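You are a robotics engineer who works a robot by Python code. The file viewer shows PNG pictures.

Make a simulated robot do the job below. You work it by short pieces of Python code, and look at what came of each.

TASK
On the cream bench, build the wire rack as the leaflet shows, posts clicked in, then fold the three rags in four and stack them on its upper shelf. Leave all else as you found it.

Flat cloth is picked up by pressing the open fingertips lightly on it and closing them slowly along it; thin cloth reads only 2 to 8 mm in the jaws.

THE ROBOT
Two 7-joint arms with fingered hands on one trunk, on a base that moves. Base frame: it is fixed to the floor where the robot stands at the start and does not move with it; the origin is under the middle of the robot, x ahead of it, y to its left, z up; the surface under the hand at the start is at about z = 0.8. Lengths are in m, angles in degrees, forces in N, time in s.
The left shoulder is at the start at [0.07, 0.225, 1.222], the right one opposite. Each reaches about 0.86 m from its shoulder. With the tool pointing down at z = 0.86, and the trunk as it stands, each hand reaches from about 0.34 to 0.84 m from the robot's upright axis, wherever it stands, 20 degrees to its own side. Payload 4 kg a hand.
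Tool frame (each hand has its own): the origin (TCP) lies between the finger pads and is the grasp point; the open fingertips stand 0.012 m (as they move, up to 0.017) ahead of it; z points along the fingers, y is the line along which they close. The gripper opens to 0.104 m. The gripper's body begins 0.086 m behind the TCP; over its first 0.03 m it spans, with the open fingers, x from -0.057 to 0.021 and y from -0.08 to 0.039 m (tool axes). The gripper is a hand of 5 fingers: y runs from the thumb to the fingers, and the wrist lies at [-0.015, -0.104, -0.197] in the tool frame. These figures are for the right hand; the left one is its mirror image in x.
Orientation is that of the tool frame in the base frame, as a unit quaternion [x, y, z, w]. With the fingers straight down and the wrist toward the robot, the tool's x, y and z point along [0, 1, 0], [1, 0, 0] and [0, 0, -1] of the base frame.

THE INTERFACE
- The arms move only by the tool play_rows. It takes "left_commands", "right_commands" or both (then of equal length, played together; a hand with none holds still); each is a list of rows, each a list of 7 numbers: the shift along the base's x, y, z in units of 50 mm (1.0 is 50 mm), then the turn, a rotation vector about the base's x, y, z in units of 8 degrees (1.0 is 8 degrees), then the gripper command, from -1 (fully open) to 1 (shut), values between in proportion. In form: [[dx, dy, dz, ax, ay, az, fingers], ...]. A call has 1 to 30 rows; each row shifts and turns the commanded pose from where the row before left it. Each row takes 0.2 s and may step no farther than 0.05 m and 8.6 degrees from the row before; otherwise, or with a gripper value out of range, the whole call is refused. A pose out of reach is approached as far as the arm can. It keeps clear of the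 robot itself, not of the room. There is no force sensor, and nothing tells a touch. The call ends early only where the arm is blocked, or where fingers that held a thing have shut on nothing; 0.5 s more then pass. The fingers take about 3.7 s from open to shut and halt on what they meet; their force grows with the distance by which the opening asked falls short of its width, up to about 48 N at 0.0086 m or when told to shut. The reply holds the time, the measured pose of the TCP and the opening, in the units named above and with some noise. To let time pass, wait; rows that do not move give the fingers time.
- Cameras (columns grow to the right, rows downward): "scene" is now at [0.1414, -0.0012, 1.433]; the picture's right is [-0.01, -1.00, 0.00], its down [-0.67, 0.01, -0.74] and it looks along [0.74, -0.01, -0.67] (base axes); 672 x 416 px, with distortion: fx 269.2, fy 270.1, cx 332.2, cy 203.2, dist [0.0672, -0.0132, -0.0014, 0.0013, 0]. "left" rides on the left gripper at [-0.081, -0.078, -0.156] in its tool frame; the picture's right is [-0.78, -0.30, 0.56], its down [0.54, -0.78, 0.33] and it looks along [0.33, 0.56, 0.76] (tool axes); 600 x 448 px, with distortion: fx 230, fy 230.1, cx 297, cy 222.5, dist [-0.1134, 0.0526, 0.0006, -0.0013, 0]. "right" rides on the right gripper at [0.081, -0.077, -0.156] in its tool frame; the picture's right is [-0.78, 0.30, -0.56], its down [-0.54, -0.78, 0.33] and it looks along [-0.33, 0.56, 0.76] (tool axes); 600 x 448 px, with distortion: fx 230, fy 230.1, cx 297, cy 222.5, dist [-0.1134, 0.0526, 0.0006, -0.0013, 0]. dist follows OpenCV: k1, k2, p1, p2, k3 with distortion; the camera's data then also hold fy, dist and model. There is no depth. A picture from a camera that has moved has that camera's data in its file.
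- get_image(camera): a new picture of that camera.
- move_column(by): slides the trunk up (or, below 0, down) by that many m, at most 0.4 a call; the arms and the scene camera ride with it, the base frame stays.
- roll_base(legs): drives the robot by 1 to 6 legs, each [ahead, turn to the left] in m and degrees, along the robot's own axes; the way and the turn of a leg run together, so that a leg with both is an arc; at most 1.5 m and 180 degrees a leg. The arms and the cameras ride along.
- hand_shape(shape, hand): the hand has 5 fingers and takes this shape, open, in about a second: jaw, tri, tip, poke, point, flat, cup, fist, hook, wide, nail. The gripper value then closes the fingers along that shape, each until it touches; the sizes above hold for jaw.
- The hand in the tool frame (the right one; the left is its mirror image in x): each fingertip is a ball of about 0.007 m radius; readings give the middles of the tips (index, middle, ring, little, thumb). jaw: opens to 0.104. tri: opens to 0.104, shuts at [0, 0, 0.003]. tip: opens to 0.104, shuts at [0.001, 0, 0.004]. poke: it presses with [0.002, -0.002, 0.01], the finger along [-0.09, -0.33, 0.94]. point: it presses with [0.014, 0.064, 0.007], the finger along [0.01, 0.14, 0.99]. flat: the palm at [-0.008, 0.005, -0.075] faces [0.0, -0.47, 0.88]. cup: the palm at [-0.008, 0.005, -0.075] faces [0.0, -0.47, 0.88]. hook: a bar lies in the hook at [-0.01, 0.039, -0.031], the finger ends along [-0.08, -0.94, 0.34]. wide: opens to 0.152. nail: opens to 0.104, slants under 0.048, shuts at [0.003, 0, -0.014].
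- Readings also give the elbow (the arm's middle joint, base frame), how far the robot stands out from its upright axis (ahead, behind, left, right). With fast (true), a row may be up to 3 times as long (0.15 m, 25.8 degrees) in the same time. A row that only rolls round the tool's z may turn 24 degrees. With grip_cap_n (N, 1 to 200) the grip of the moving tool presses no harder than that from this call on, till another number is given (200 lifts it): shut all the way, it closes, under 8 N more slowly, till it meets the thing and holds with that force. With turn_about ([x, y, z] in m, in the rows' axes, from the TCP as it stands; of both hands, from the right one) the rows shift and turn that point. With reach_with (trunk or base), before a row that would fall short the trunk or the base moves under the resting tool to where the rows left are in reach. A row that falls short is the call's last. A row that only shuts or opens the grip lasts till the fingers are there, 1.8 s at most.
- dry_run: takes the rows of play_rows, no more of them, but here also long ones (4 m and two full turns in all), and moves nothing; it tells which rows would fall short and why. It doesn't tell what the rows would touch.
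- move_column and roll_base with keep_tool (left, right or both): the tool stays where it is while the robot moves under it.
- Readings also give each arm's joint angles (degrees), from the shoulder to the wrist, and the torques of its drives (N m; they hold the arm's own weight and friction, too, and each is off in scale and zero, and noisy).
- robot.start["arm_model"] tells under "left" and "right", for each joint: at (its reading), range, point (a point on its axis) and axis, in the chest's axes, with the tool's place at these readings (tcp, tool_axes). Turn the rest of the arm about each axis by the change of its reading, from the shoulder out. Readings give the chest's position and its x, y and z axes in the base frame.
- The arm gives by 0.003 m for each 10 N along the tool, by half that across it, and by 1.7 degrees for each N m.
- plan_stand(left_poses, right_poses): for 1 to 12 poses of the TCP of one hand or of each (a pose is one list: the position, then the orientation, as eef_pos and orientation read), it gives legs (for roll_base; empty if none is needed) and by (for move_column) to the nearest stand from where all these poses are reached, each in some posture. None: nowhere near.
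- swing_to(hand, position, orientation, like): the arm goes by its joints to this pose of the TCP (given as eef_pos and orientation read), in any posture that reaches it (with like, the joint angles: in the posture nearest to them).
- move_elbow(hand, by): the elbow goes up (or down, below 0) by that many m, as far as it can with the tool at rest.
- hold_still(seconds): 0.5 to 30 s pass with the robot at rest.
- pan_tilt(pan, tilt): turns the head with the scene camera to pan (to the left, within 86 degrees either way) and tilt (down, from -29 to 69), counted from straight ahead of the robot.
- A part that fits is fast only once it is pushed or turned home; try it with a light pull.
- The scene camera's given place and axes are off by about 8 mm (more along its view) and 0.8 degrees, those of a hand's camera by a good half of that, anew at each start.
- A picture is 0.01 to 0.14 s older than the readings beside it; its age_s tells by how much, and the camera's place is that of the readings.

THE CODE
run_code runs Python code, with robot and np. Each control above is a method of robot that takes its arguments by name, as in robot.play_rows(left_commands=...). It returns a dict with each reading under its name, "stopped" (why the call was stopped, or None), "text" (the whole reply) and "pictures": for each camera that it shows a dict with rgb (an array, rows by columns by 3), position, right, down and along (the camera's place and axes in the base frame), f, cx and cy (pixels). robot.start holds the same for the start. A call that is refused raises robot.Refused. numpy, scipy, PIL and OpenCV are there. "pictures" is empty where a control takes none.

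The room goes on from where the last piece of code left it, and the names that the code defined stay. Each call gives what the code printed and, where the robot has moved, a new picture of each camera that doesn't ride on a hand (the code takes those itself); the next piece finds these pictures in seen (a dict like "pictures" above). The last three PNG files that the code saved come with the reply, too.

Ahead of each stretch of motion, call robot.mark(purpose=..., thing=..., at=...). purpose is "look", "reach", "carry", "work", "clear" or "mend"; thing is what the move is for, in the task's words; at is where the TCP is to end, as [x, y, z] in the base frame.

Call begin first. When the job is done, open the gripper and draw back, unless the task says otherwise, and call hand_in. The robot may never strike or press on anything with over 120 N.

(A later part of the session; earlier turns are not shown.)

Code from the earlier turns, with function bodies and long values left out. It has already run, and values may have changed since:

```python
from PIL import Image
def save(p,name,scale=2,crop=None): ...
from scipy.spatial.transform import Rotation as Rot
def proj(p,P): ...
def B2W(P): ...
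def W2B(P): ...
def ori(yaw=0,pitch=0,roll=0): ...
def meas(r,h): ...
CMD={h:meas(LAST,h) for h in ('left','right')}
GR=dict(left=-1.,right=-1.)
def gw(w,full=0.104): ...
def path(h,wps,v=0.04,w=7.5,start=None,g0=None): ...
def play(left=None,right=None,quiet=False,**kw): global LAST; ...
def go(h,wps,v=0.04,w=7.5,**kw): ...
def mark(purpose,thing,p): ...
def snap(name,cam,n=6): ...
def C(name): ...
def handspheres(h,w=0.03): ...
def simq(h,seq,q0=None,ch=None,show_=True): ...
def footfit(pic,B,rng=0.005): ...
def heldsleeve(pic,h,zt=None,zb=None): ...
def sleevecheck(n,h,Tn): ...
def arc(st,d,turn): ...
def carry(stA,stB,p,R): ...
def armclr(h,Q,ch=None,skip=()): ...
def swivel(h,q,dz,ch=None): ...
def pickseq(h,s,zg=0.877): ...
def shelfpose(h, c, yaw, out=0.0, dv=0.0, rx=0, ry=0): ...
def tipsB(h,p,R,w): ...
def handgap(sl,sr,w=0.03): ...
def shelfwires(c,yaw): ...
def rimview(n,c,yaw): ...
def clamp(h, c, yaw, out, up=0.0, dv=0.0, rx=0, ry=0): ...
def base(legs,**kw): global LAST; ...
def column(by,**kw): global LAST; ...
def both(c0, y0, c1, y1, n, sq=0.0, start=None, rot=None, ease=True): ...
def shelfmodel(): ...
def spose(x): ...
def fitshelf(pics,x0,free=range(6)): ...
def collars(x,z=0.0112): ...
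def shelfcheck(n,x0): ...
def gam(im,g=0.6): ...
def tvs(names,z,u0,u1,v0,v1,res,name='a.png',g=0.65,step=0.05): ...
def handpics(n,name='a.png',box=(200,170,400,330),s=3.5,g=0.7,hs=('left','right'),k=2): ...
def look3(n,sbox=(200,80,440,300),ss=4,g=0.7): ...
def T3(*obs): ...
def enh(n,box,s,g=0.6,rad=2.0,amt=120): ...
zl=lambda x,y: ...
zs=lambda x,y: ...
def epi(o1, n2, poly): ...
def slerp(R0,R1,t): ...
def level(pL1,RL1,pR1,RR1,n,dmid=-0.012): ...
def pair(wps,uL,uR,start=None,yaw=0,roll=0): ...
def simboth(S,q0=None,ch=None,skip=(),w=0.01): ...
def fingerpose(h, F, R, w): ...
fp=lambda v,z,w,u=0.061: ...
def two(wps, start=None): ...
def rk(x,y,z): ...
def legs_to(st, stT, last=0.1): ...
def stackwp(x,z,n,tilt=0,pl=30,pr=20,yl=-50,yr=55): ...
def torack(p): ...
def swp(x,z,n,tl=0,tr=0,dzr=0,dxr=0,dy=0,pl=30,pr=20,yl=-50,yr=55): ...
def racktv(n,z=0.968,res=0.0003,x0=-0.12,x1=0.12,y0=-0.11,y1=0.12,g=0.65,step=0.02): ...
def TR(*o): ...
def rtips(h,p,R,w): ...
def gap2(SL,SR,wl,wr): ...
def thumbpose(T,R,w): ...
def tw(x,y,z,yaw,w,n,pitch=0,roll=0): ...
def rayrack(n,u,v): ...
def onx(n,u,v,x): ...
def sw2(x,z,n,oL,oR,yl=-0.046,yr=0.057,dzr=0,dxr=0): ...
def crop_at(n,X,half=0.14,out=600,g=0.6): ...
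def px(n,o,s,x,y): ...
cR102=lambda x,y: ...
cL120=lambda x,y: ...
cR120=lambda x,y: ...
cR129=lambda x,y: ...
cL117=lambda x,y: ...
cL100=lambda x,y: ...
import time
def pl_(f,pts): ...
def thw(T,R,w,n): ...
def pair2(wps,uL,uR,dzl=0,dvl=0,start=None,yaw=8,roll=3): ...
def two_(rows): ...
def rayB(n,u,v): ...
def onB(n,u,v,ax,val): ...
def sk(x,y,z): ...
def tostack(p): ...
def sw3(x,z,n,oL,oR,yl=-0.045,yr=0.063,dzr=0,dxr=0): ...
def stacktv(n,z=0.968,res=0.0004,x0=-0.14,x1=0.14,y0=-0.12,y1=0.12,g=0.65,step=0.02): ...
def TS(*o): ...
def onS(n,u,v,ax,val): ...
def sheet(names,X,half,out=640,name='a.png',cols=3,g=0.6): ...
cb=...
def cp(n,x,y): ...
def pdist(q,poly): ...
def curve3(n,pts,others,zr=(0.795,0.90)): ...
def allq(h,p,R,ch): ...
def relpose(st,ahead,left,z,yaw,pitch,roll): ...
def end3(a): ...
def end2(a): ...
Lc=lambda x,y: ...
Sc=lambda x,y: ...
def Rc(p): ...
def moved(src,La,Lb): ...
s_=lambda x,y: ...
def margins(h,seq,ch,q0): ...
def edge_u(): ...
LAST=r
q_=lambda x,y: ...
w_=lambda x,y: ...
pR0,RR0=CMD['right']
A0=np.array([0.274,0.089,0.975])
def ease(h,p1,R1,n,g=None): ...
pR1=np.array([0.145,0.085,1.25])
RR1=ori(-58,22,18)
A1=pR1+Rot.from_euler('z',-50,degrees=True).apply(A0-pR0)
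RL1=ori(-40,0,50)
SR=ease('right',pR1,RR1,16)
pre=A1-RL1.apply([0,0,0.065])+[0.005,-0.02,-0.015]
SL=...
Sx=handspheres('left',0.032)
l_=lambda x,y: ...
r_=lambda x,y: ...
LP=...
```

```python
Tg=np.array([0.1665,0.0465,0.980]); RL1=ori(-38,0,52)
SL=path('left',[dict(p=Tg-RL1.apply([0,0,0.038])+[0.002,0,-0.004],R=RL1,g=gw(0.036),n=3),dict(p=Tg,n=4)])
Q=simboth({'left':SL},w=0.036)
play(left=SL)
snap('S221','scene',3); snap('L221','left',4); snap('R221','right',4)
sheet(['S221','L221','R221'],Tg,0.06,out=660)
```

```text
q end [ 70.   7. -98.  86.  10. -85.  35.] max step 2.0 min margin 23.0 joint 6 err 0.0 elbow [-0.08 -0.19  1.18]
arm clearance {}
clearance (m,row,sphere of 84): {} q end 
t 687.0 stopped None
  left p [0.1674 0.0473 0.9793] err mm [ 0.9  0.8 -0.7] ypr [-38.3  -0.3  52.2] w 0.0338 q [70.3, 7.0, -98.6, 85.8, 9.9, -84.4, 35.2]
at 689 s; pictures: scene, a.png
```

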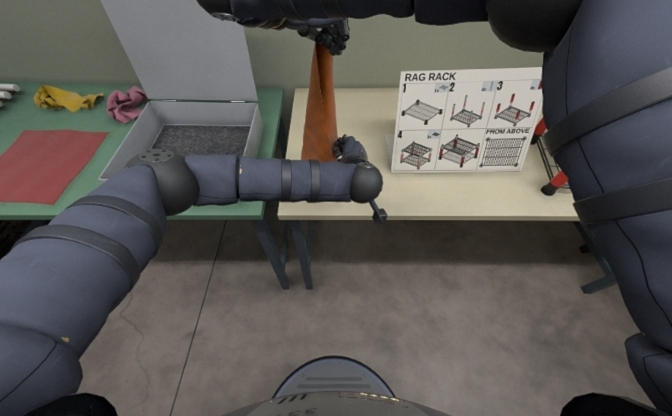

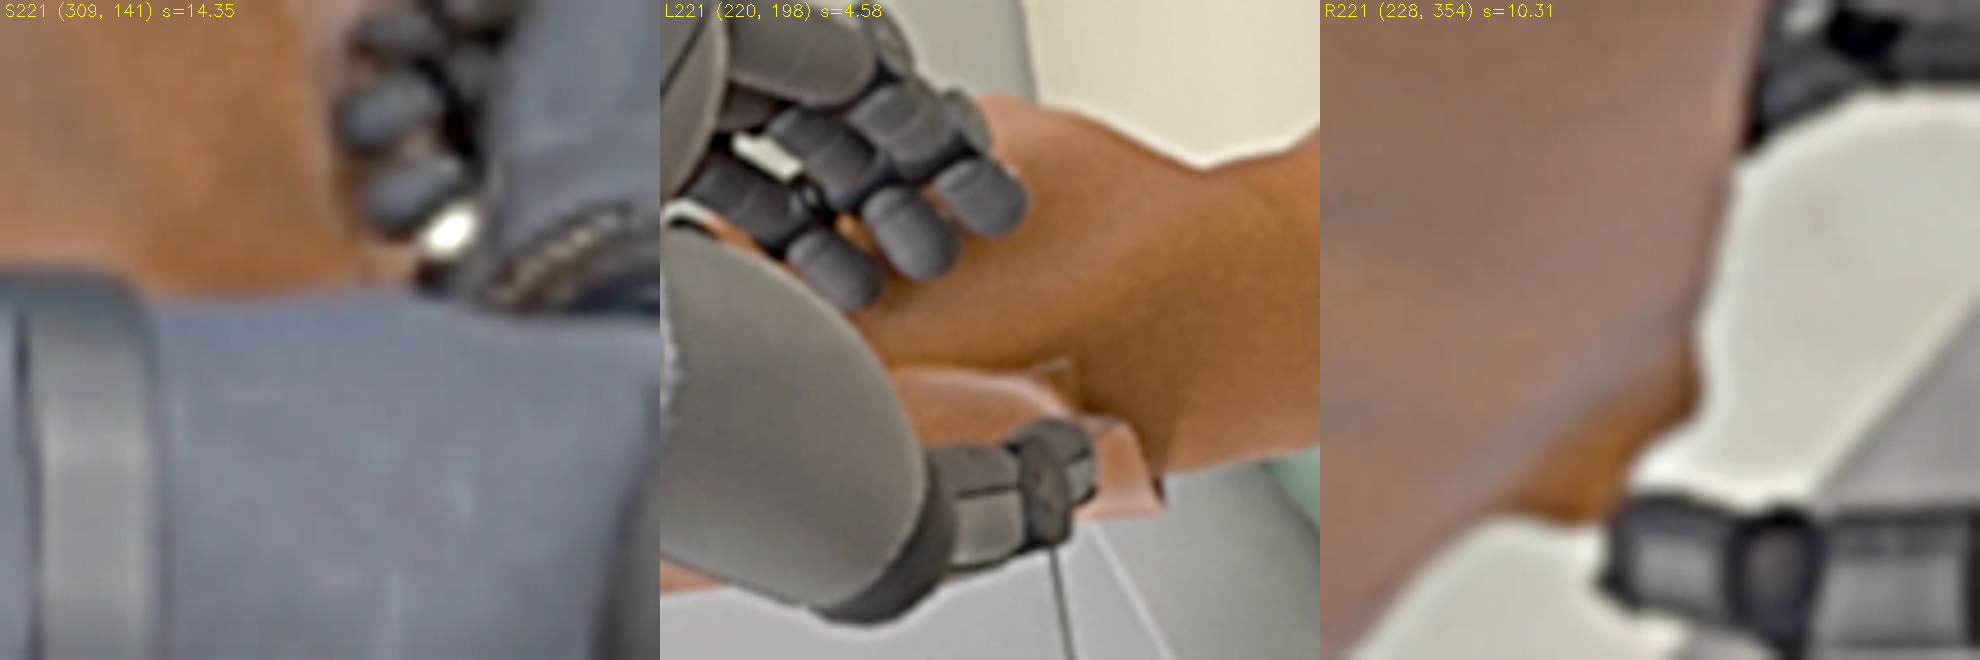

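```python
snap('L222','left',6); snap('R222','right',6)
Image.fromarray(np.hstack([enh('L222',(255,235,345,325),10,0.55,amt=100),enh('R222',(230,350,290,410),15,0.58,amt=100)])).save('a.png')
cb['L221']=(220,198,4.58,660,0); cb['R221']=(228,354,10.31,1320,0)
LP=[cp('L221',*q)[1:] for q in [(820,385),(890,367),(950,367),(1020,375),(1055,395),(1080,420),(1125,422),(1145,460),(1163,512)]]
p,R=meas(LAST,'left')
for nm,q in [('hem1',(1697,310)),('ear',(1700,390)),('mid',(1650,440)),('tip',(1595,520)),('notch',(1500,512))]:
    X,e=epi(cp('R221',*q),'L221',LP); print(nm,X,e,R.inv().apply(X-p).round(4))
```

```text
hem1 [0.1667 0.0442 0.998 ] 0.1 [ 0.0139 -0.003  -0.0126]
ear [0.1657 0.0361 0.984 ] 0.0 [ 0.0002 -0.0098 -0.0073]
mid [0.1592 0.0363 0.9748] 0.1 [-0.0039 -0.0137  0.0025]
tip [0.1502 0.0341 0.9644] 0.0 [-0.0086 -0.0209  0.0134]
notch [0.1419 0.0446 0.959 ] 0.1 [-0.0049 -0.0178  0.0269]
at 689 s; pictures: a.png
```

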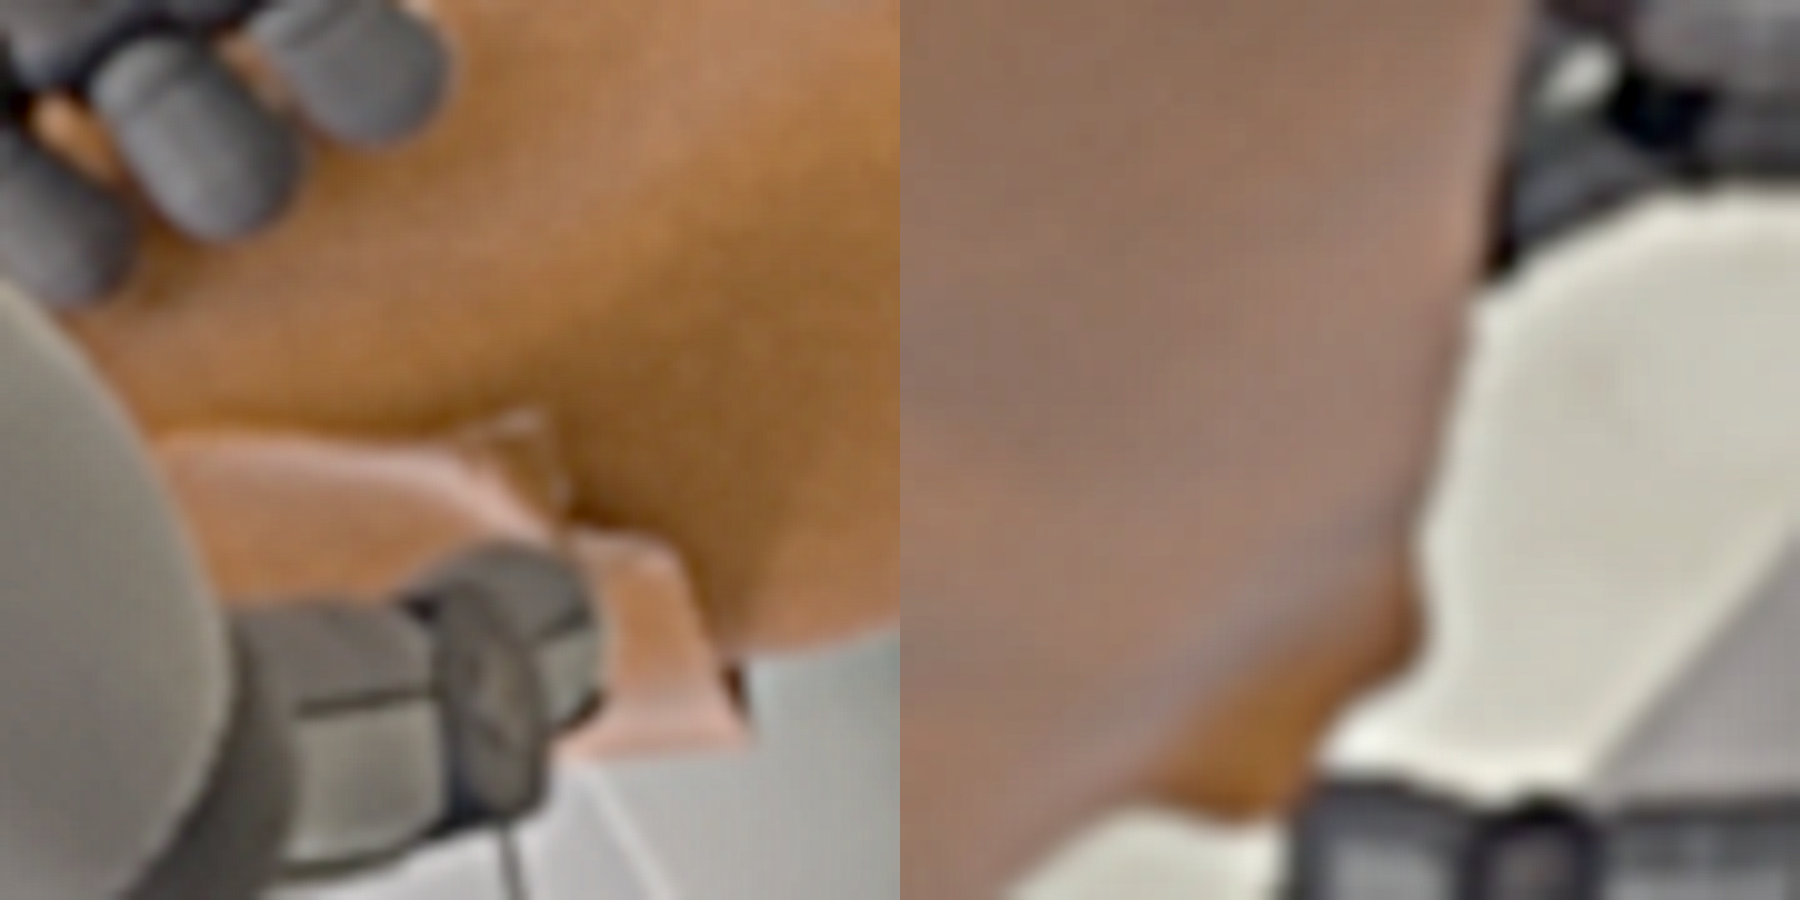

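```python
p,R=CMD['left']; Tc=p+R.apply([0.003,-0.008,0.002])
mark('work','orange rag',Tc)
go('left',[dict(p=Tc,g=gw(0.013),n=4)],grip_cap_n=20)
snap('L223','left',2); snap('R223','right',2)
sheet(['L223','R223'],Tc,0.05,out=800,cols=2)
print(LAST['left_fingertips'])
```

```text
t 690.0 stopped None
  left p [0.1599 0.0431 0.9799] err mm [ 1.1  0.8 -1.2] ypr [-38.4  -0.1  52.2] w 0.0129 q [70.2, 8.4, -98.6, 87.9, 9.6, -85.0, 35.4]
[[-0.0046, 0.0115, 0.002], [0.0101, 0.0095, 0.0023], [0.0285, 0.0124, 0.0009], [0.0428, 0.0138, -0.0119], [-0.0012, 0.0023, -0.0027]]
at 691 s; pictures: scene, a.png
```

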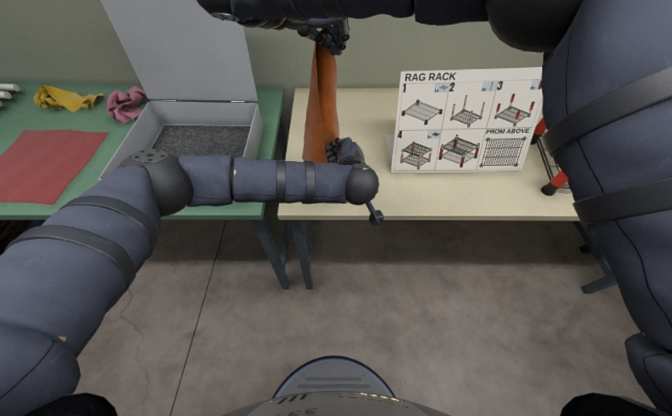

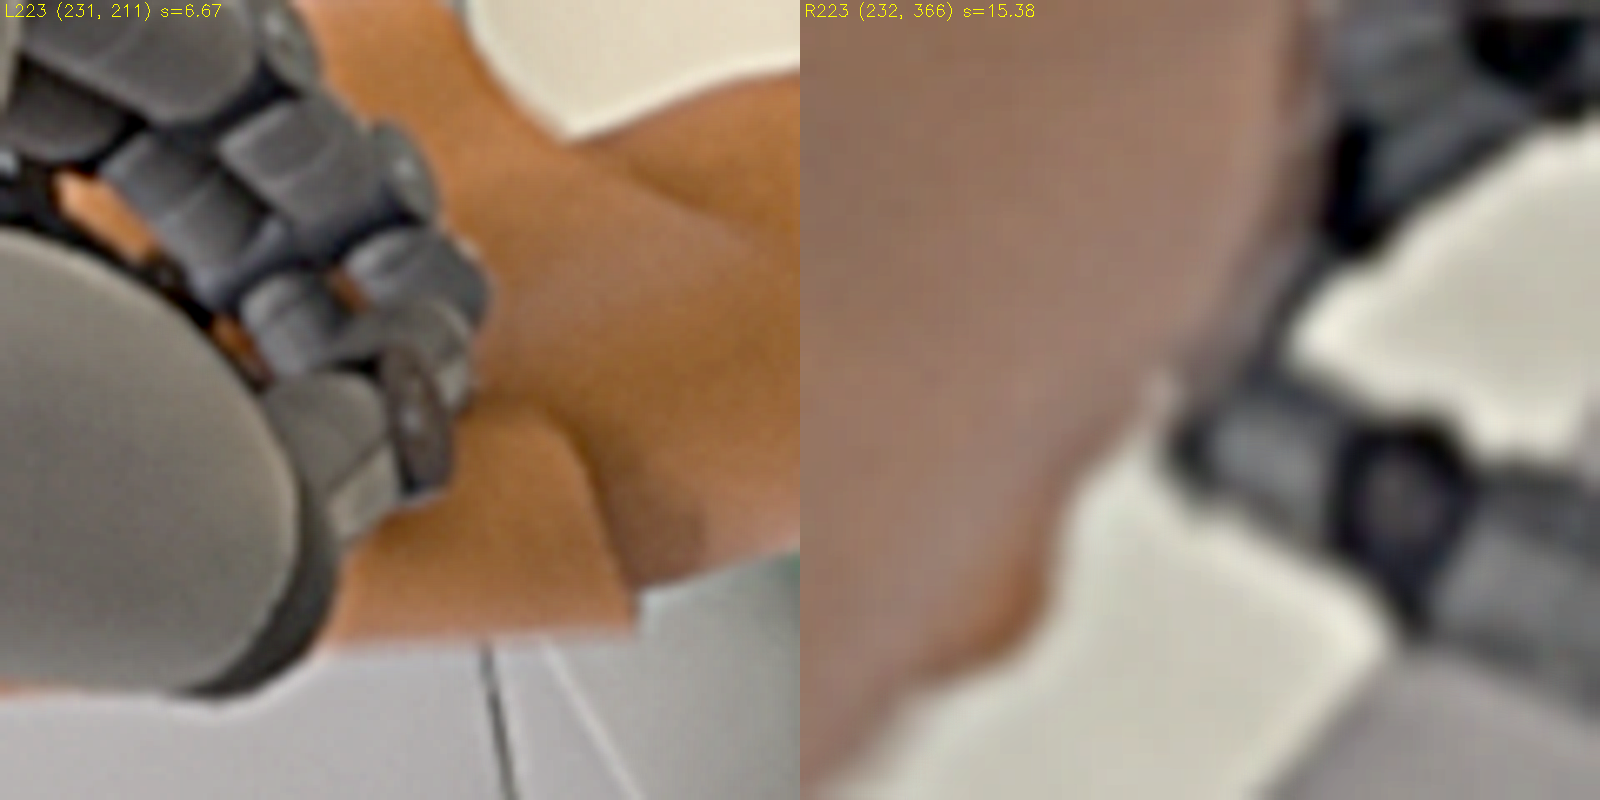

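```python
def fpose(F,R,w): return np.array(F)-R.apply([0.002,w/2+0.007,0.004])
RL1=ori(-27,-4,58); Fg=np.array([0.166,0.0575,0.982])
SL=path('left',[dict(p=fpose(Fg+[0.008,-0.002,0.002],RL1,0.032),R=RL1,g=gw(0.032),n=4),dict(p=fpose(Fg,RL1,0.032),n=2)])
Q=simboth({'left':SL},w=0.032); print(Q['left'].round(0))
```

```text
q end [ 70.  -0. -99.  78.  12. -97.  35.] max step 4.0 min margin 18.0 joint 6 err 0.0 elbow [-0.04 -0.19  1.18]
arm clearance {}
clearance (m,row,sphere of 84): {} q end 
[[ 70.   8. -99.  88.  10. -85.  35.]
 [ 70.   6. -98.  86.  10. -89.  35.]
 [ 70.   4. -98.  83.  11. -92.  35.]
 [ 70.   1. -98.  80.  11. -95.  35.]
 [ 70.  -1. -98.  77.  12. -97.  34.]
 [ 70.  -1. -99.  78.  12. -97.  35.]
 [ 70.  -0. -99.  78.  12. -97.  35.]]
at 691 s; pictures: none, as the robot has not moved
```

```python
mark('mend','orange rag',SL[-1][0])
play(left=SL)
time.sleep(2)
snap('L224','left',4); snap('R224','right',4); snap('S224','scene',3)
sheet(['L224','R224'],[0.162,0.042,0.98],0.05,out=900,cols=2)
```

```text
t 692.5 stopped None
  left p [0.1607 0.0357 0.983 ] err mm [ 1.1  0.6 -1. ] ypr [-27.   -4.3  58.2] w 0.0327 q [69.3, -0.4, -98.3, 77.4, 11.3, -96.6, 34.0]
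at 694 s; pictures: scene, a.png
```

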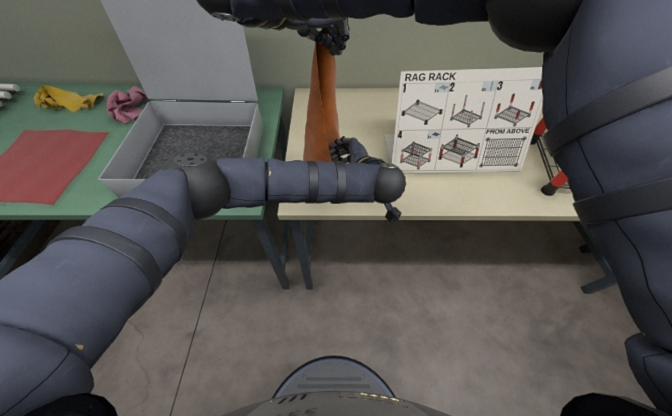

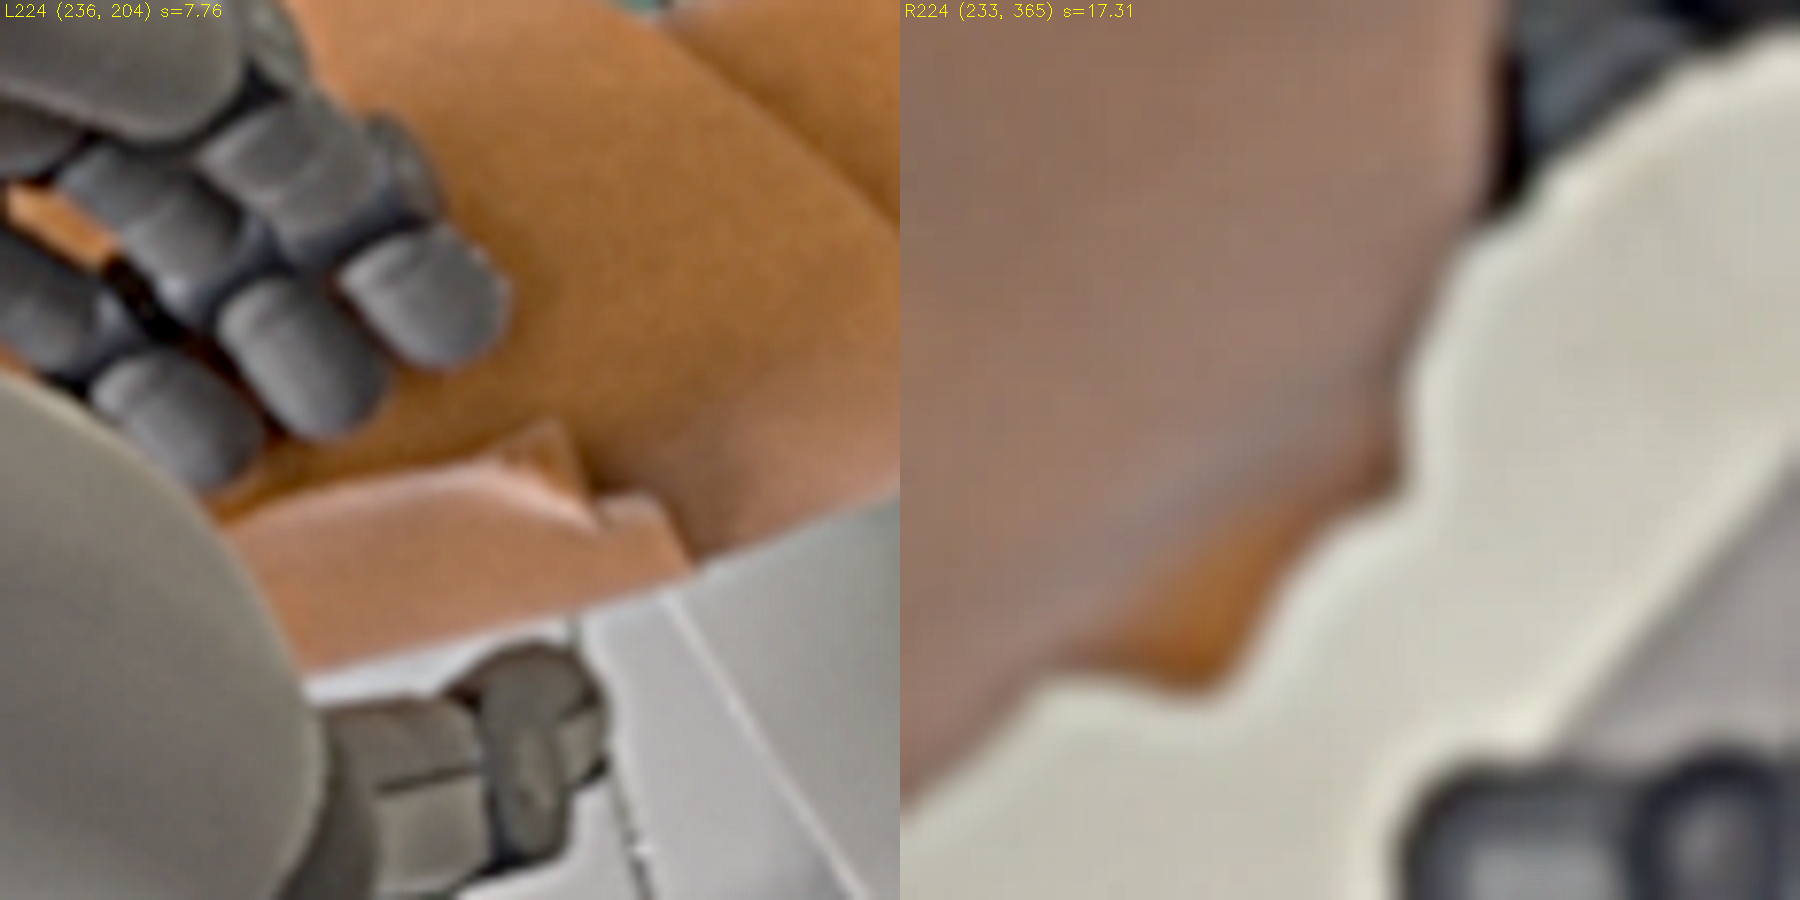

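```python
cb['L224']=(236,204,7.76,0,0); cb['R224']=(233,365,17.31,900,0)
LP=[cp('L224',*q)[1:] for q in [(150,560),(225,525),(300,497),(400,473),(490,460),(550,490),(605,528),(615,497),(655,497),(697,570)]]
p,R=meas(LAST,'left'); PT={}
for nm,q in [('hem1b',(1470,225)),('hem1',(1405,380)),('ear',(1408,497)),('mid',(1300,550)),('tip',(1215,695)),('notch',(1050,672))]:
    X,e=epi(cp('R224',*q),'L224',LP); PT[nm]=X; uv=proj(C('L224'),B2W(X)[None])[0]; print(nm,X,e,R.inv().apply(X-p).round(4),((uv-[236,204])*7.76).round(0))
o,d=rayB(*cp('L224',555,420))
for t in np.arange(0.17,0.225,0.005):
    X=o+d/np.linalg.norm(d)*t; print(round(t,3),X.round(4),[round(float(np.linalg.norm(X-PT[k])),4) for k in ('ear','mid','tip')],R.inv().apply(X-p).round(3))
```

```text
hem1b [0.1638 0.0467 1.015 ] 8.7 [ 0.029   0.0088 -0.0154] [130. 536.]
hem1 [0.1625 0.0438 0.9955] 0.0 [ 0.0122  0.007  -0.0051] [311. 495.]
ear [0.1637 0.0368 0.9774] 0.0 [-0.0057  0.0028  0.0011] [485. 461.]
mid [0.1555 0.0403 0.9723] 0.0 [-0.0054  0.0025  0.0113] [534. 482.]
tip [0.1472 0.037  0.9595] 0.0 [-0.0135 -0.0032  0.0233] [664. 512.]
notch [0.1381 0.0483 0.9568] 0.0 [-0.0085  0.0029  0.0357] [659. 504.]
0.17 [0.1779 0.0212 0.9723] [0.0217, 0.0294, 0.0368] [-0.021 -0.004 -0.013]
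0.175 [0.1748 0.0251 0.9715] [0.0172, 0.0246, 0.0324] [-0.019 -0.002 -0.009]
0.18 [0.1717 0.0289 0.9707] [0.0131, 0.0198, 0.0281] [-0.017 -0.    -0.004]
0.185 [0.1686 0.0327 0.9699] [0.0098, 0.0153, 0.0241] [-0.015  0.002 -0.   ]
0.19 [0.1655 0.0366 0.9691] [0.0085, 0.0111, 0.0206] [-0.014  0.004  0.004]
0.195 [0.1624 0.0404 0.9683] [0.0099, 0.008, 0.0179] [-0.012  0.006  0.008]
0.2 [0.1593 0.0442 0.9675] [0.0131, 0.0073, 0.0162] [-0.01   0.008  0.012]
0.205 [0.1562 0.0481 0.9667] [0.0173, 0.0096, 0.016] [-0.008  0.01   0.016]
0.21 [0.1531 0.0519 0.9659] [0.0217, 0.0135, 0.0173] [-0.006  0.012  0.021]
0.215 [0.15   0.0558 0.9651] [0.0264, 0.018, 0.0198] [-0.005  0.014  0.025]
0.22 [0.1469 0.0596 0.9643] [0.0312, 0.0226, 0.0231] [-0.003  0.016  0.029]
at 694 s; pictures: none, as the robot has not moved
```

```python
Image.fromarray(np.hstack([enh('S220',(295,90,365,170),9,0.6,amt=100),enh('S221',(295,90,365,170),9,0.6,amt=100),enh('S224',(295,90,365,170),9,0.6,amt=100)])).save('a.png')
save(gam(C('L224')['rgb'],0.65),'l.png',3,(130,130,430,400)); save(gam(C('R224')['rgb'],0.65),'r.png',5,(170,280,340,448))
```

```text
at 694 s; pictures: a.png, l.png, r.png
```

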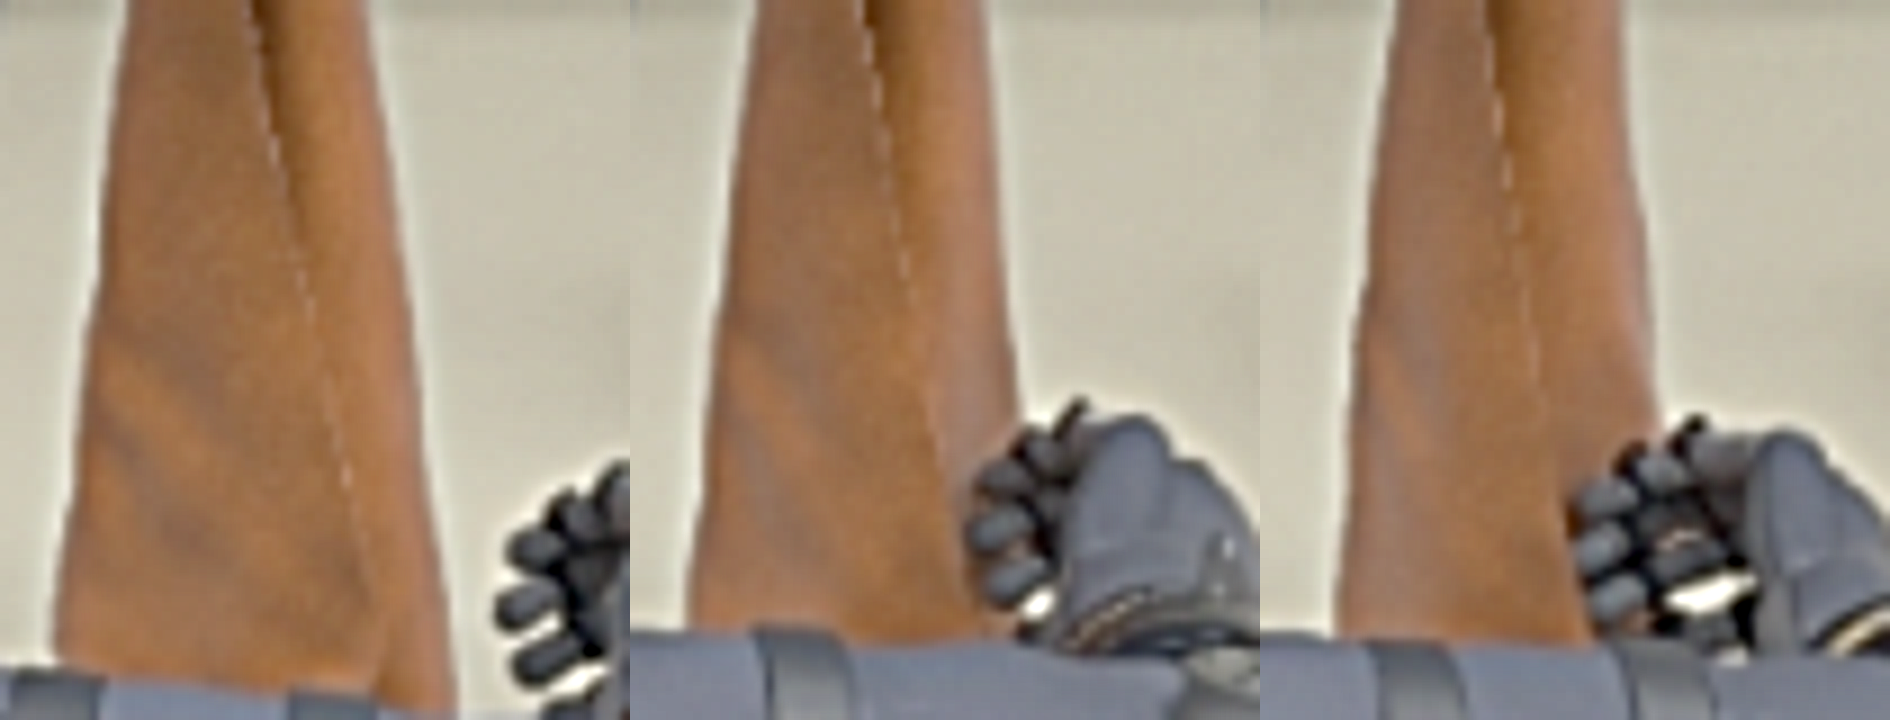

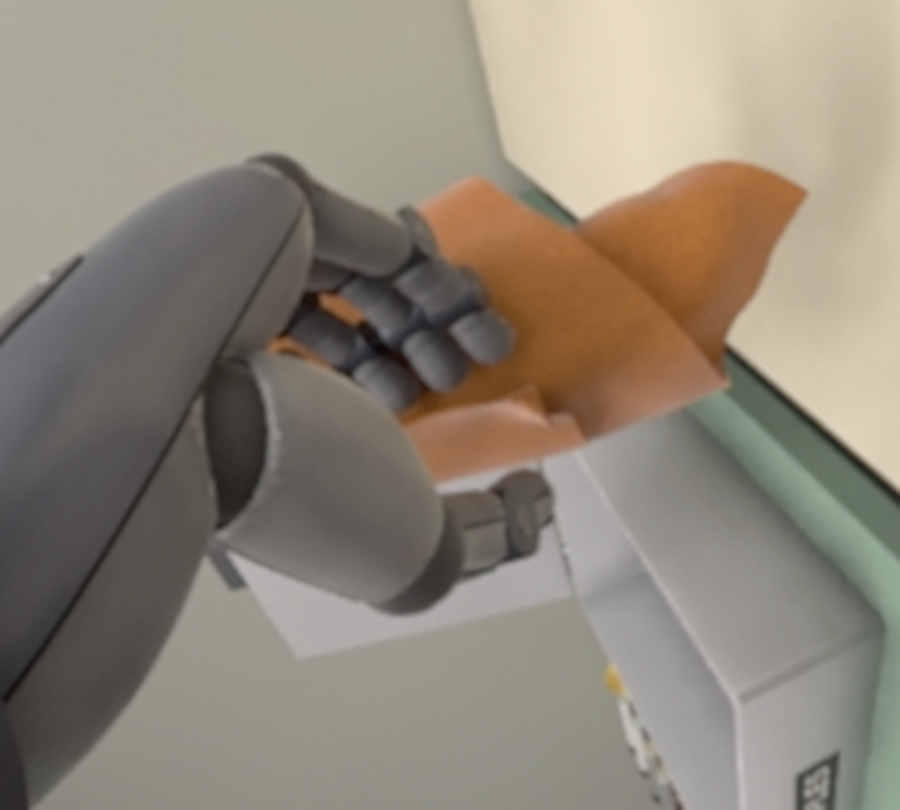

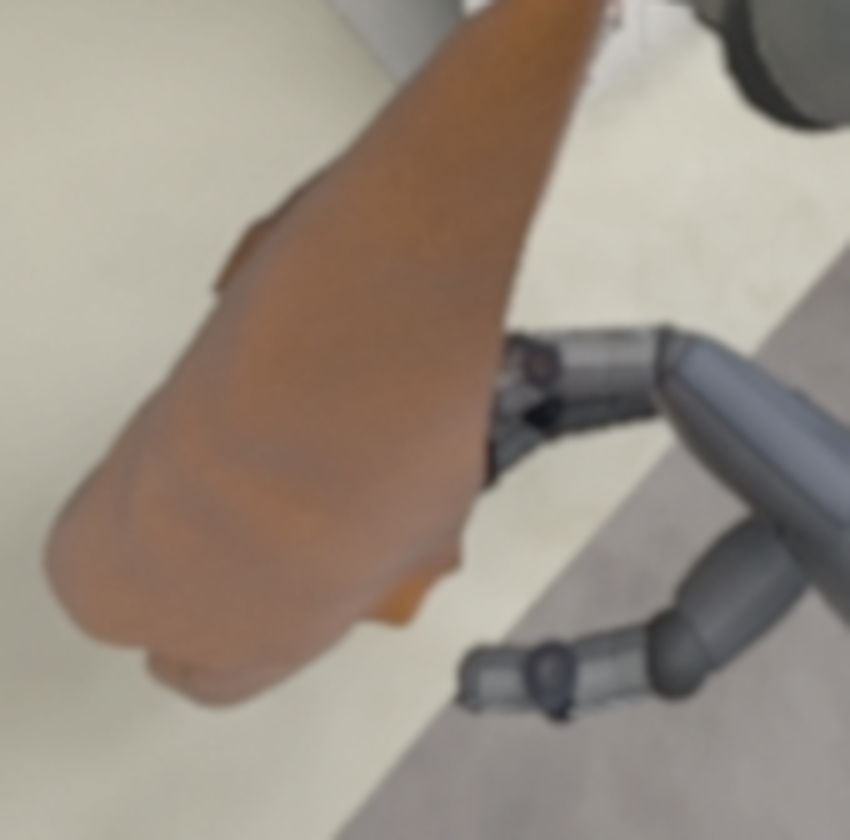

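```python
Fg=np.array([0.1595,0.0505,0.980])
for o in [(-30,8,76),(-33,8,84),(-30,14,80)]:
    RL1=ori(*o); SL=path('left',[dict(p=fpose(Fg,RL1,0.028),R=RL1,g=gw(0.028),n=5)])
    Q=simq('left',SL); p1=SL[-1][0]; print(o,(p1+RL1.apply(np.array([[-0.006,0.021,0.004],[0.011,0.021,0.004],[0.028,0.022,0],[0.043,0.024,-0.012],[0.043,0.044,-0.048],[0.028,0.044,-0.036],[0,-0.022,0.003]]))).round(3).tolist())
p1,R1=CMD['left']; print((p1+R1.apply(np.array([[-0.006,0.023,0.004],[0.011,0.023,0.004],[0.028,0.024,0],[0.043,0.026,-0.012],[0.043,0.044,-0.048],[0.028,0.044,-0.036]]))).round(3).tolist())
```

```text
q end [  66.   -4. -112.   74.   -6. -103.   42.] max step 4.0 min margin 12.0 joint 6 err 0.0 elbow [-0.02 -0.2   1.16]
(-30, 8, 76) [[0.162, 0.05, 0.972], [0.157, 0.051, 0.989], [0.156, 0.049, 1.006], [0.163, 0.045, 1.024], [0.202, 0.044, 1.035], [0.197, 0.05, 1.018], [0.14, 0.013, 0.972]]
q end [  66.   -6. -117.   71.   -9. -104.   41.] max step 4.0 min margin 11.0 joint 6 err 0.0 elbow [-0.01 -0.2   1.16]
(-33, 8, 84) [[0.161, 0.051, 0.972], [0.158, 0.05, 0.989], [0.159, 0.048, 1.006], [0.168, 0.042, 1.022], [0.208, 0.038, 1.029], [0.201, 0.046, 1.013], [0.137, 0.014, 0.972]]
q end [  65.   -6. -115.   69.  -10. -105.   46.] max step 5.0 min margin 10.0 joint 6 err 0.0 elbow [-0.   -0.2   1.15]
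(-30, 14, 80) [[0.162, 0.051, 0.972], [0.157, 0.049, 0.989], [0.156, 0.046, 1.006], [0.163, 0.04, 1.023], [0.203, 0.037, 1.034], [0.197, 0.046, 1.017], [0.14, 0.014, 0.968]]
[[0.17, 0.055, 0.975], [0.162, 0.06, 0.99], [0.158, 0.065, 1.006], [0.161, 0.067, 1.025], [0.197, 0.07, 1.043], [0.195, 0.07, 1.024]]
at 694 s; pictures: none, as the robot has not moved
```

```python
Fg=np.array([0.1595,0.052,0.981]); RL1=ori(-30,2,72)
SL=path('left',[dict(p=fpose(Fg+[0.004,0,0],RL1,0.028),R=RL1,g=gw(0.028),n=4),dict(p=fpose(Fg,RL1,0.028),n=2)])
Q=simq('left',SL)
play(left=SL); time.sleep(2)
snap('L225','left',4); snap('R225','right',4); snap('S225','scene',3)
sheet(['L225','R225'],[0.162,0.042,0.98],0.05,out=900,cols=2)
```

```text
q end [  68.   -2. -109.   77.    0. -101.   38.] max step 3.0 min margin 14.0 joint 6 err 0.0 elbow [-0.03 -0.19  1.17]
t 695.5 stopped None
  left p [0.1544 0.0324 0.9784] err mm [ 1.6  0.7 -1.2] ypr [-30.2   1.8  71.7] w 0.0293 q [65.0, -1.3, -104.3, 76.6, -4.6, -100.1, 33.9]
at 696 s; pictures: scene, a.png
```

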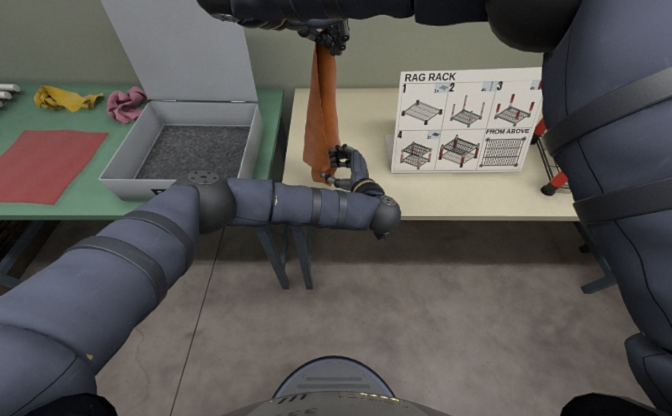

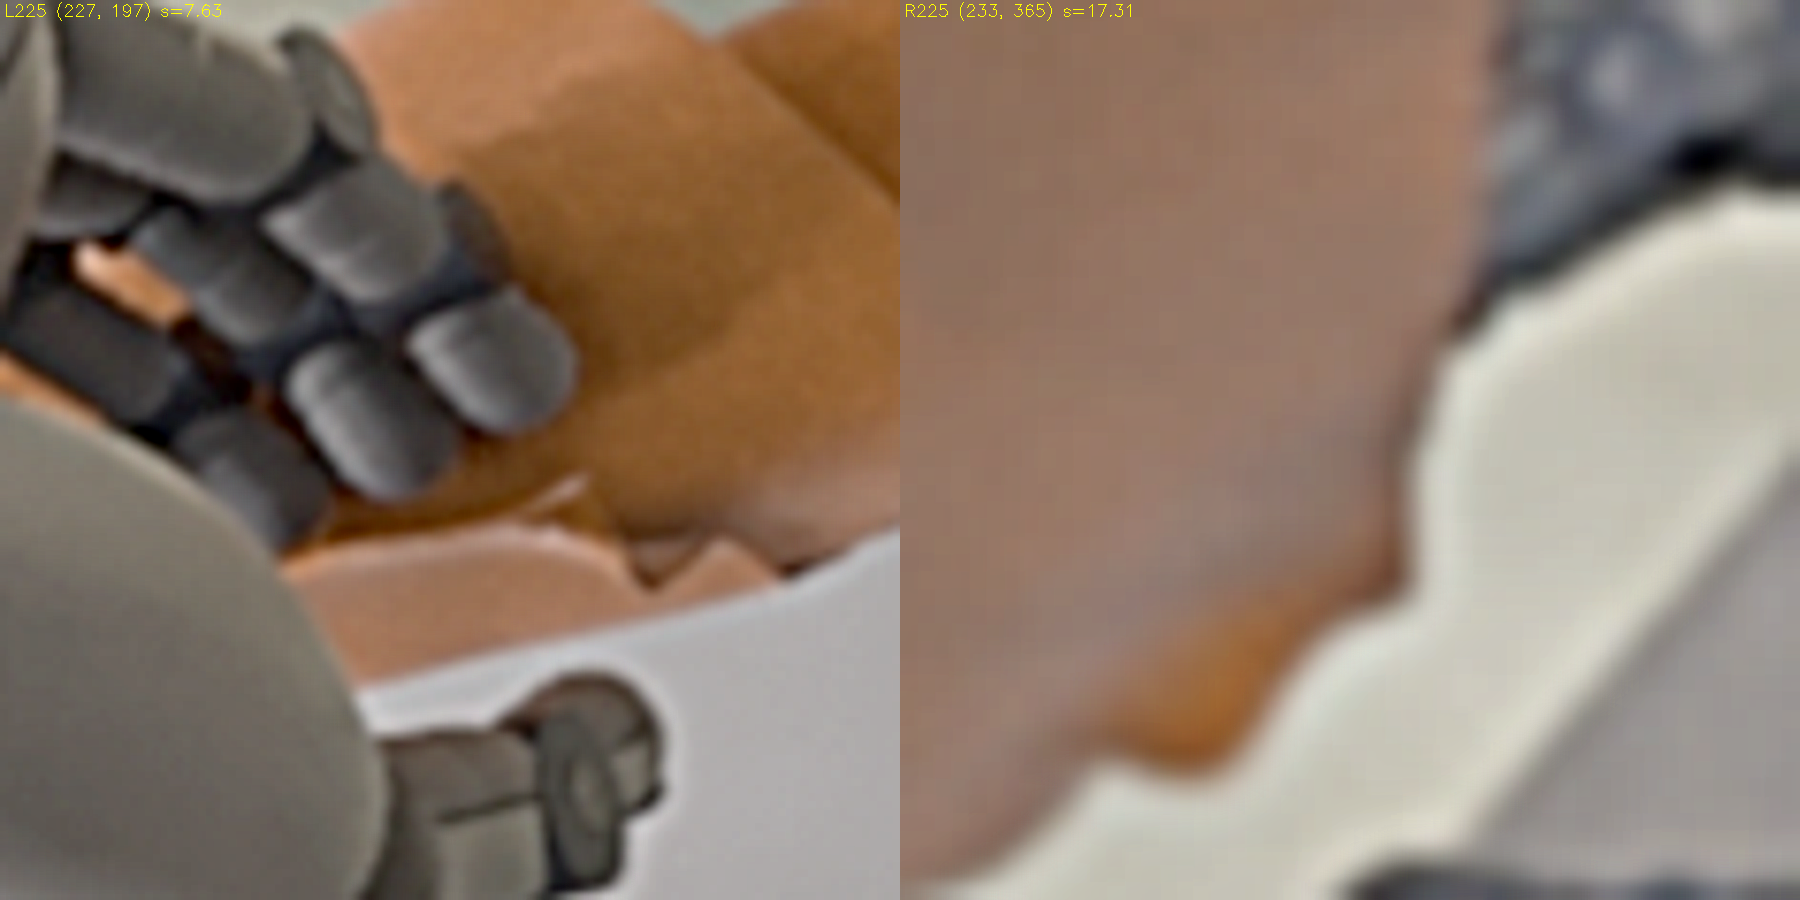

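```python
cb['L225']=(227,197,7.63,0,0); cb['R225']=(233,365,17.31,900,0)
LP=[cp('L225',*q)[1:] for q in [(200,600),(285,565),(350,545),(450,533),(520,525),(600,540),(650,590),(720,540),(785,575)]]
p,R=meas(LAST,'left'); PT={}
for nm,q in [('hem1b',(1450,340)),('hem1',(1410,480)),('ear',(1412,590)),('mid',(1310,630)),('tip',(1215,770)),('notch',(1100,755))]:
    X,e=epi(cp('R225',*q),'L225',LP); PT[nm]=X; uv=proj(C('L225'),B2W(X)[None])[0]; print(nm,X,e,R.inv().apply(X-p).round(4),((uv-[227,197])*7.63).round(0))
print(LAST['left_fingertips'])
Image.fromarray(enh('S225',(300,135,360,195),14,0.6,amt=100)).save('a.png')
```

```text
hem1b [0.1582 0.0425 1.0145] 4.6 [ 0.0345  0.0118 -0.0095] [190. 588.]
hem1 [0.1587 0.0379 0.9937] 0.3 [ 0.014   0.0074 -0.0056] [356. 545.]
ear [0.159  0.0313 0.9785] 0.0 [-0.0013  0.0014 -0.0042] [487. 529.]
mid [0.1523 0.0351 0.9726] 0.0 [-0.0045  0.0012  0.0049] [558. 532.]
tip [0.1447 0.0327 0.9565] 0.2 [-0.0179 -0.0052  0.0149] [723. 541.]
notch [0.1378 0.0406 0.9568] 0.0 [-0.0147 -0.0019  0.0243] [727. 544.]
[[-0.0062, 0.0207, 0.0044], [0.0106, 0.0214, 0.0038], [0.0282, 0.0223, 0.0007], [0.0427, 0.0231, -0.0115], [0.0003, -0.0219, 0.0026]]
at 696 s; pictures: a.png
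```

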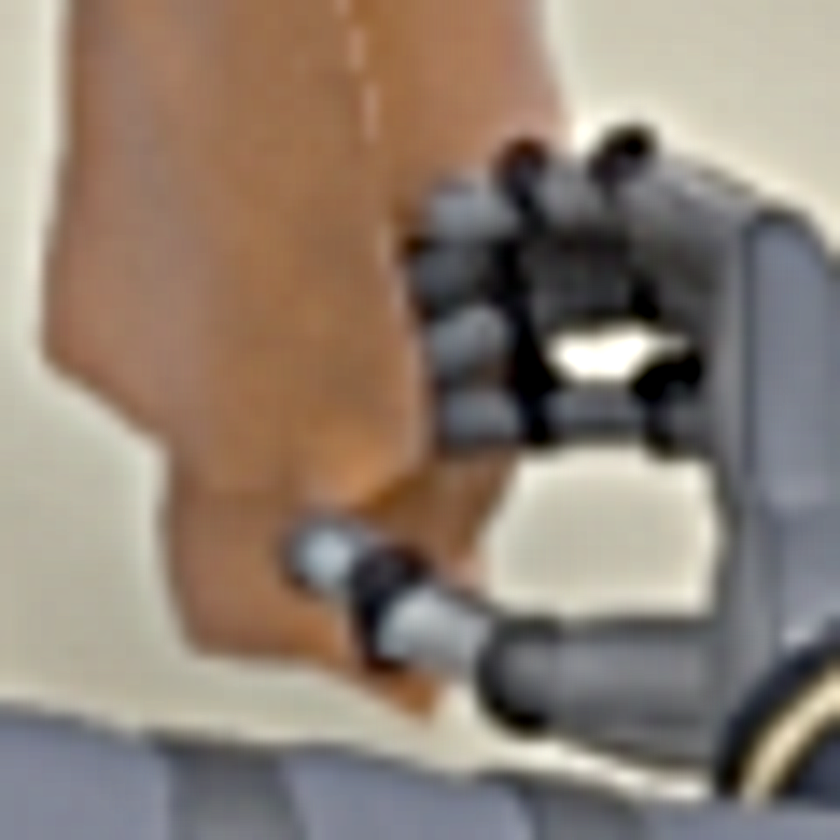

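```python
p,R=CMD['left']
go('left',[dict(p=p+R.apply([0.009,0.0025,0.004]),n=3)]); time.sleep(1)
snap('L226','left',4); snap('R226','right',4); snap('S226','scene',3)
sheet(['L226','R226'],[0.162,0.042,0.98],0.05,out=900,cols=2)
```

```text
t 697.1 stopped None
  left p [0.1495 0.0372 0.9857] err mm [ 1.2  0.4 -1.3] ypr [-30.2   1.8  71.7] w 0.0293 q [65.8, -0.4, -103.7, 77.5, -4.3, -99.9, 33.3]
at 697 s; pictures: scene, a.png
```

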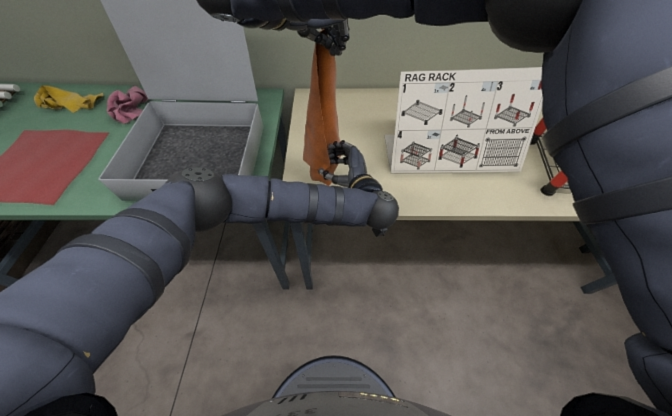

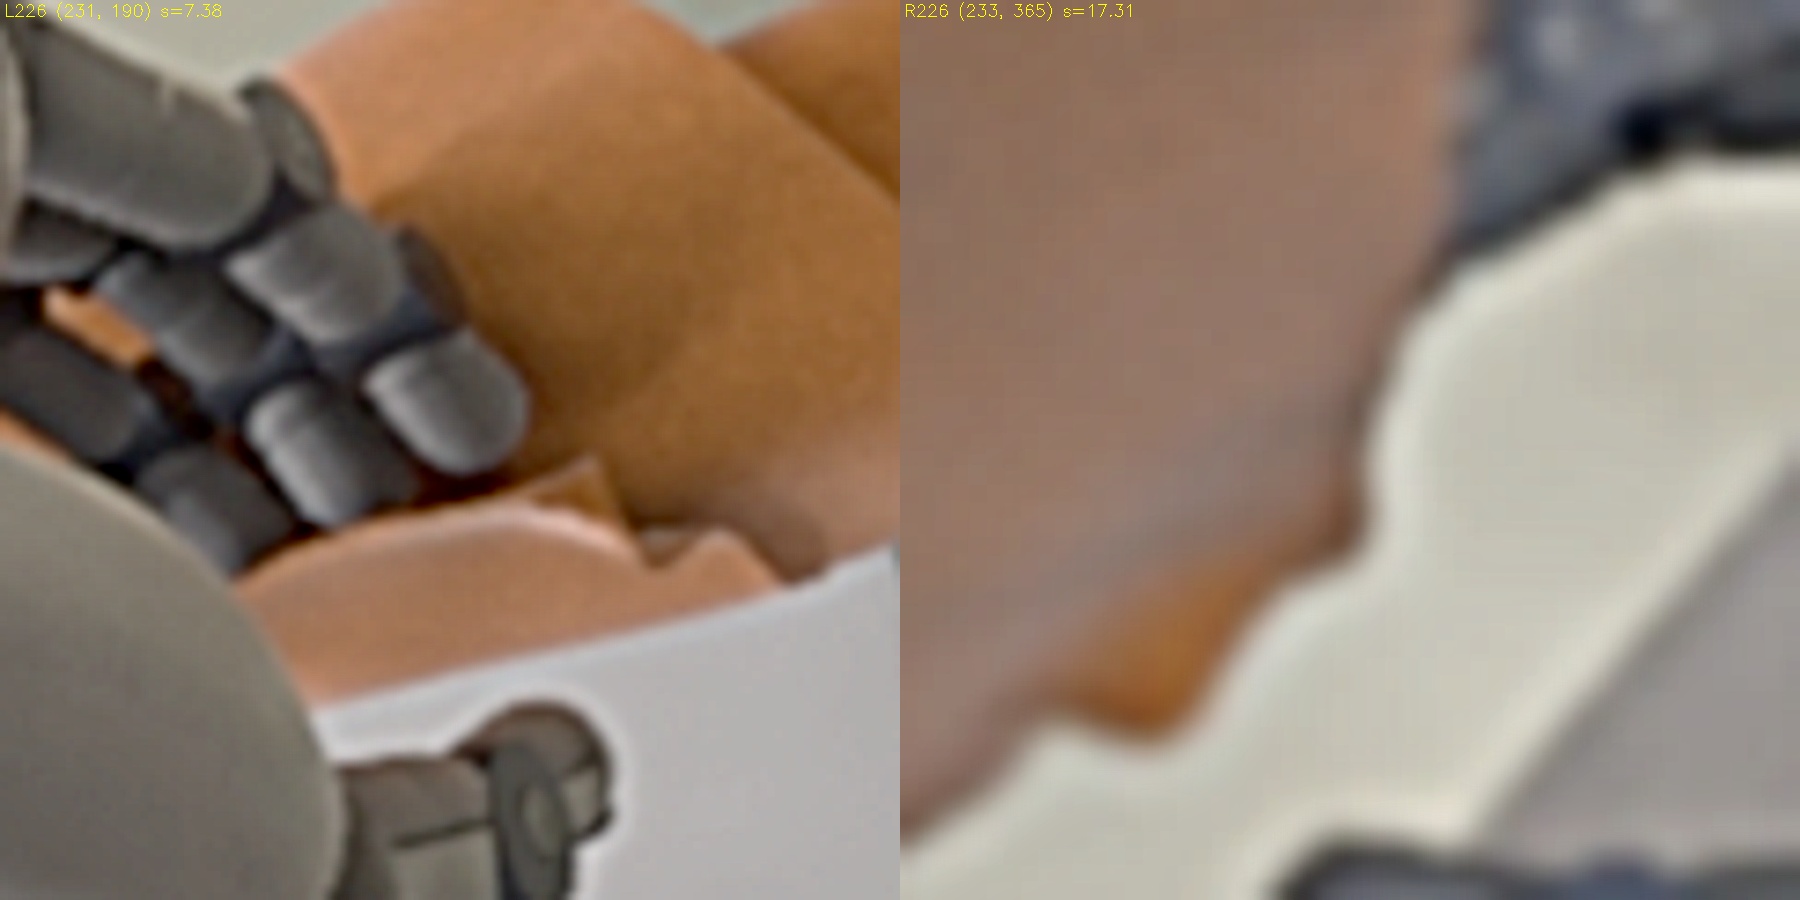

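```python
cb['L226']=(231,190,7.38,0,0); cb['R226']=(233,365,17.31,900,0)
LP=[cp('L226',*q)[1:] for q in [(160,630),(240,585),(320,535),(400,518),(500,503),(580,515),(650,570),(720,532),(785,585)]]
p,R=meas(LAST,'left'); PT={}
for nm,q in [('hem1b',(1420,300)),('hem1',(1365,450)),('ear',(1365,545)),('mid',(1280,585)),('tip',(1170,738)),('notch',(1045,720))]:
    X,e=epi(cp('R226',*q),'L226',LP); PT[nm]=X; uv=proj(C('L226'),B2W(X)[None])[0]; print(nm,X,e,R.inv().apply(X-p).round(4),((uv-[231,190])*7.38).round(0))
```

```text
hem1b [0.1549 0.0461 1.0217] 5.9 [ 0.0337  0.0115 -0.0115] [148. 616.]
hem1 [0.1579 0.0421 0.9912] 0.0 [ 0.0035  0.0086 -0.0062] [379. 522.]
ear [0.1582 0.0367 0.9778] 0.0 [-0.0101  0.0036 -0.0049] [495. 504.]
mid [0.1523 0.0395 0.9726] 0.0 [-0.0129  0.003   0.0028] [555. 511.]
tip [0.1426 0.0373 0.9586] 0.0 [-0.0237 -0.0042  0.0142] [705. 540.]
notch [0.1357 0.0458 0.9567] 0.0 [-0.0224 -0.0004  0.0245] [723. 535.]
at 697 s; pictures: none, as the robot has not moved
```

```python
p,R=CMD['left']
go('left',[dict(p=p+R.apply([-0.002,0.0065,0.009]),g=gw(0.021),n=3)],grip_cap_n=20); time.sleep(1)
print(LAST['left_fingertips'])
snap('L227','left',4); snap('R227','right',4); snap('S227','scene',3)
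sheet(['L227','R227'],[0.155,0.045,0.98],0.05,out=900,cols=2)
```

```text
t 698.4 stopped None
  left p [0.1458 0.047  0.9818] err mm [ 1.1  0.4 -0.8] ypr [-30.2   1.8  71.7] w 0.0213 q [65.7, -0.3, -103.6, 75.6, -4.4, -97.9, 33.3]
[[-0.006, 0.0145, 0.0025], [0.0116, 0.0167, 0.0031], [0.028, 0.0144, 0.0012], [0.0435, 0.0169, -0.0118], [0.0003, -0.0124, 0.0021]]
at 699 s; pictures: scene, a.png
```

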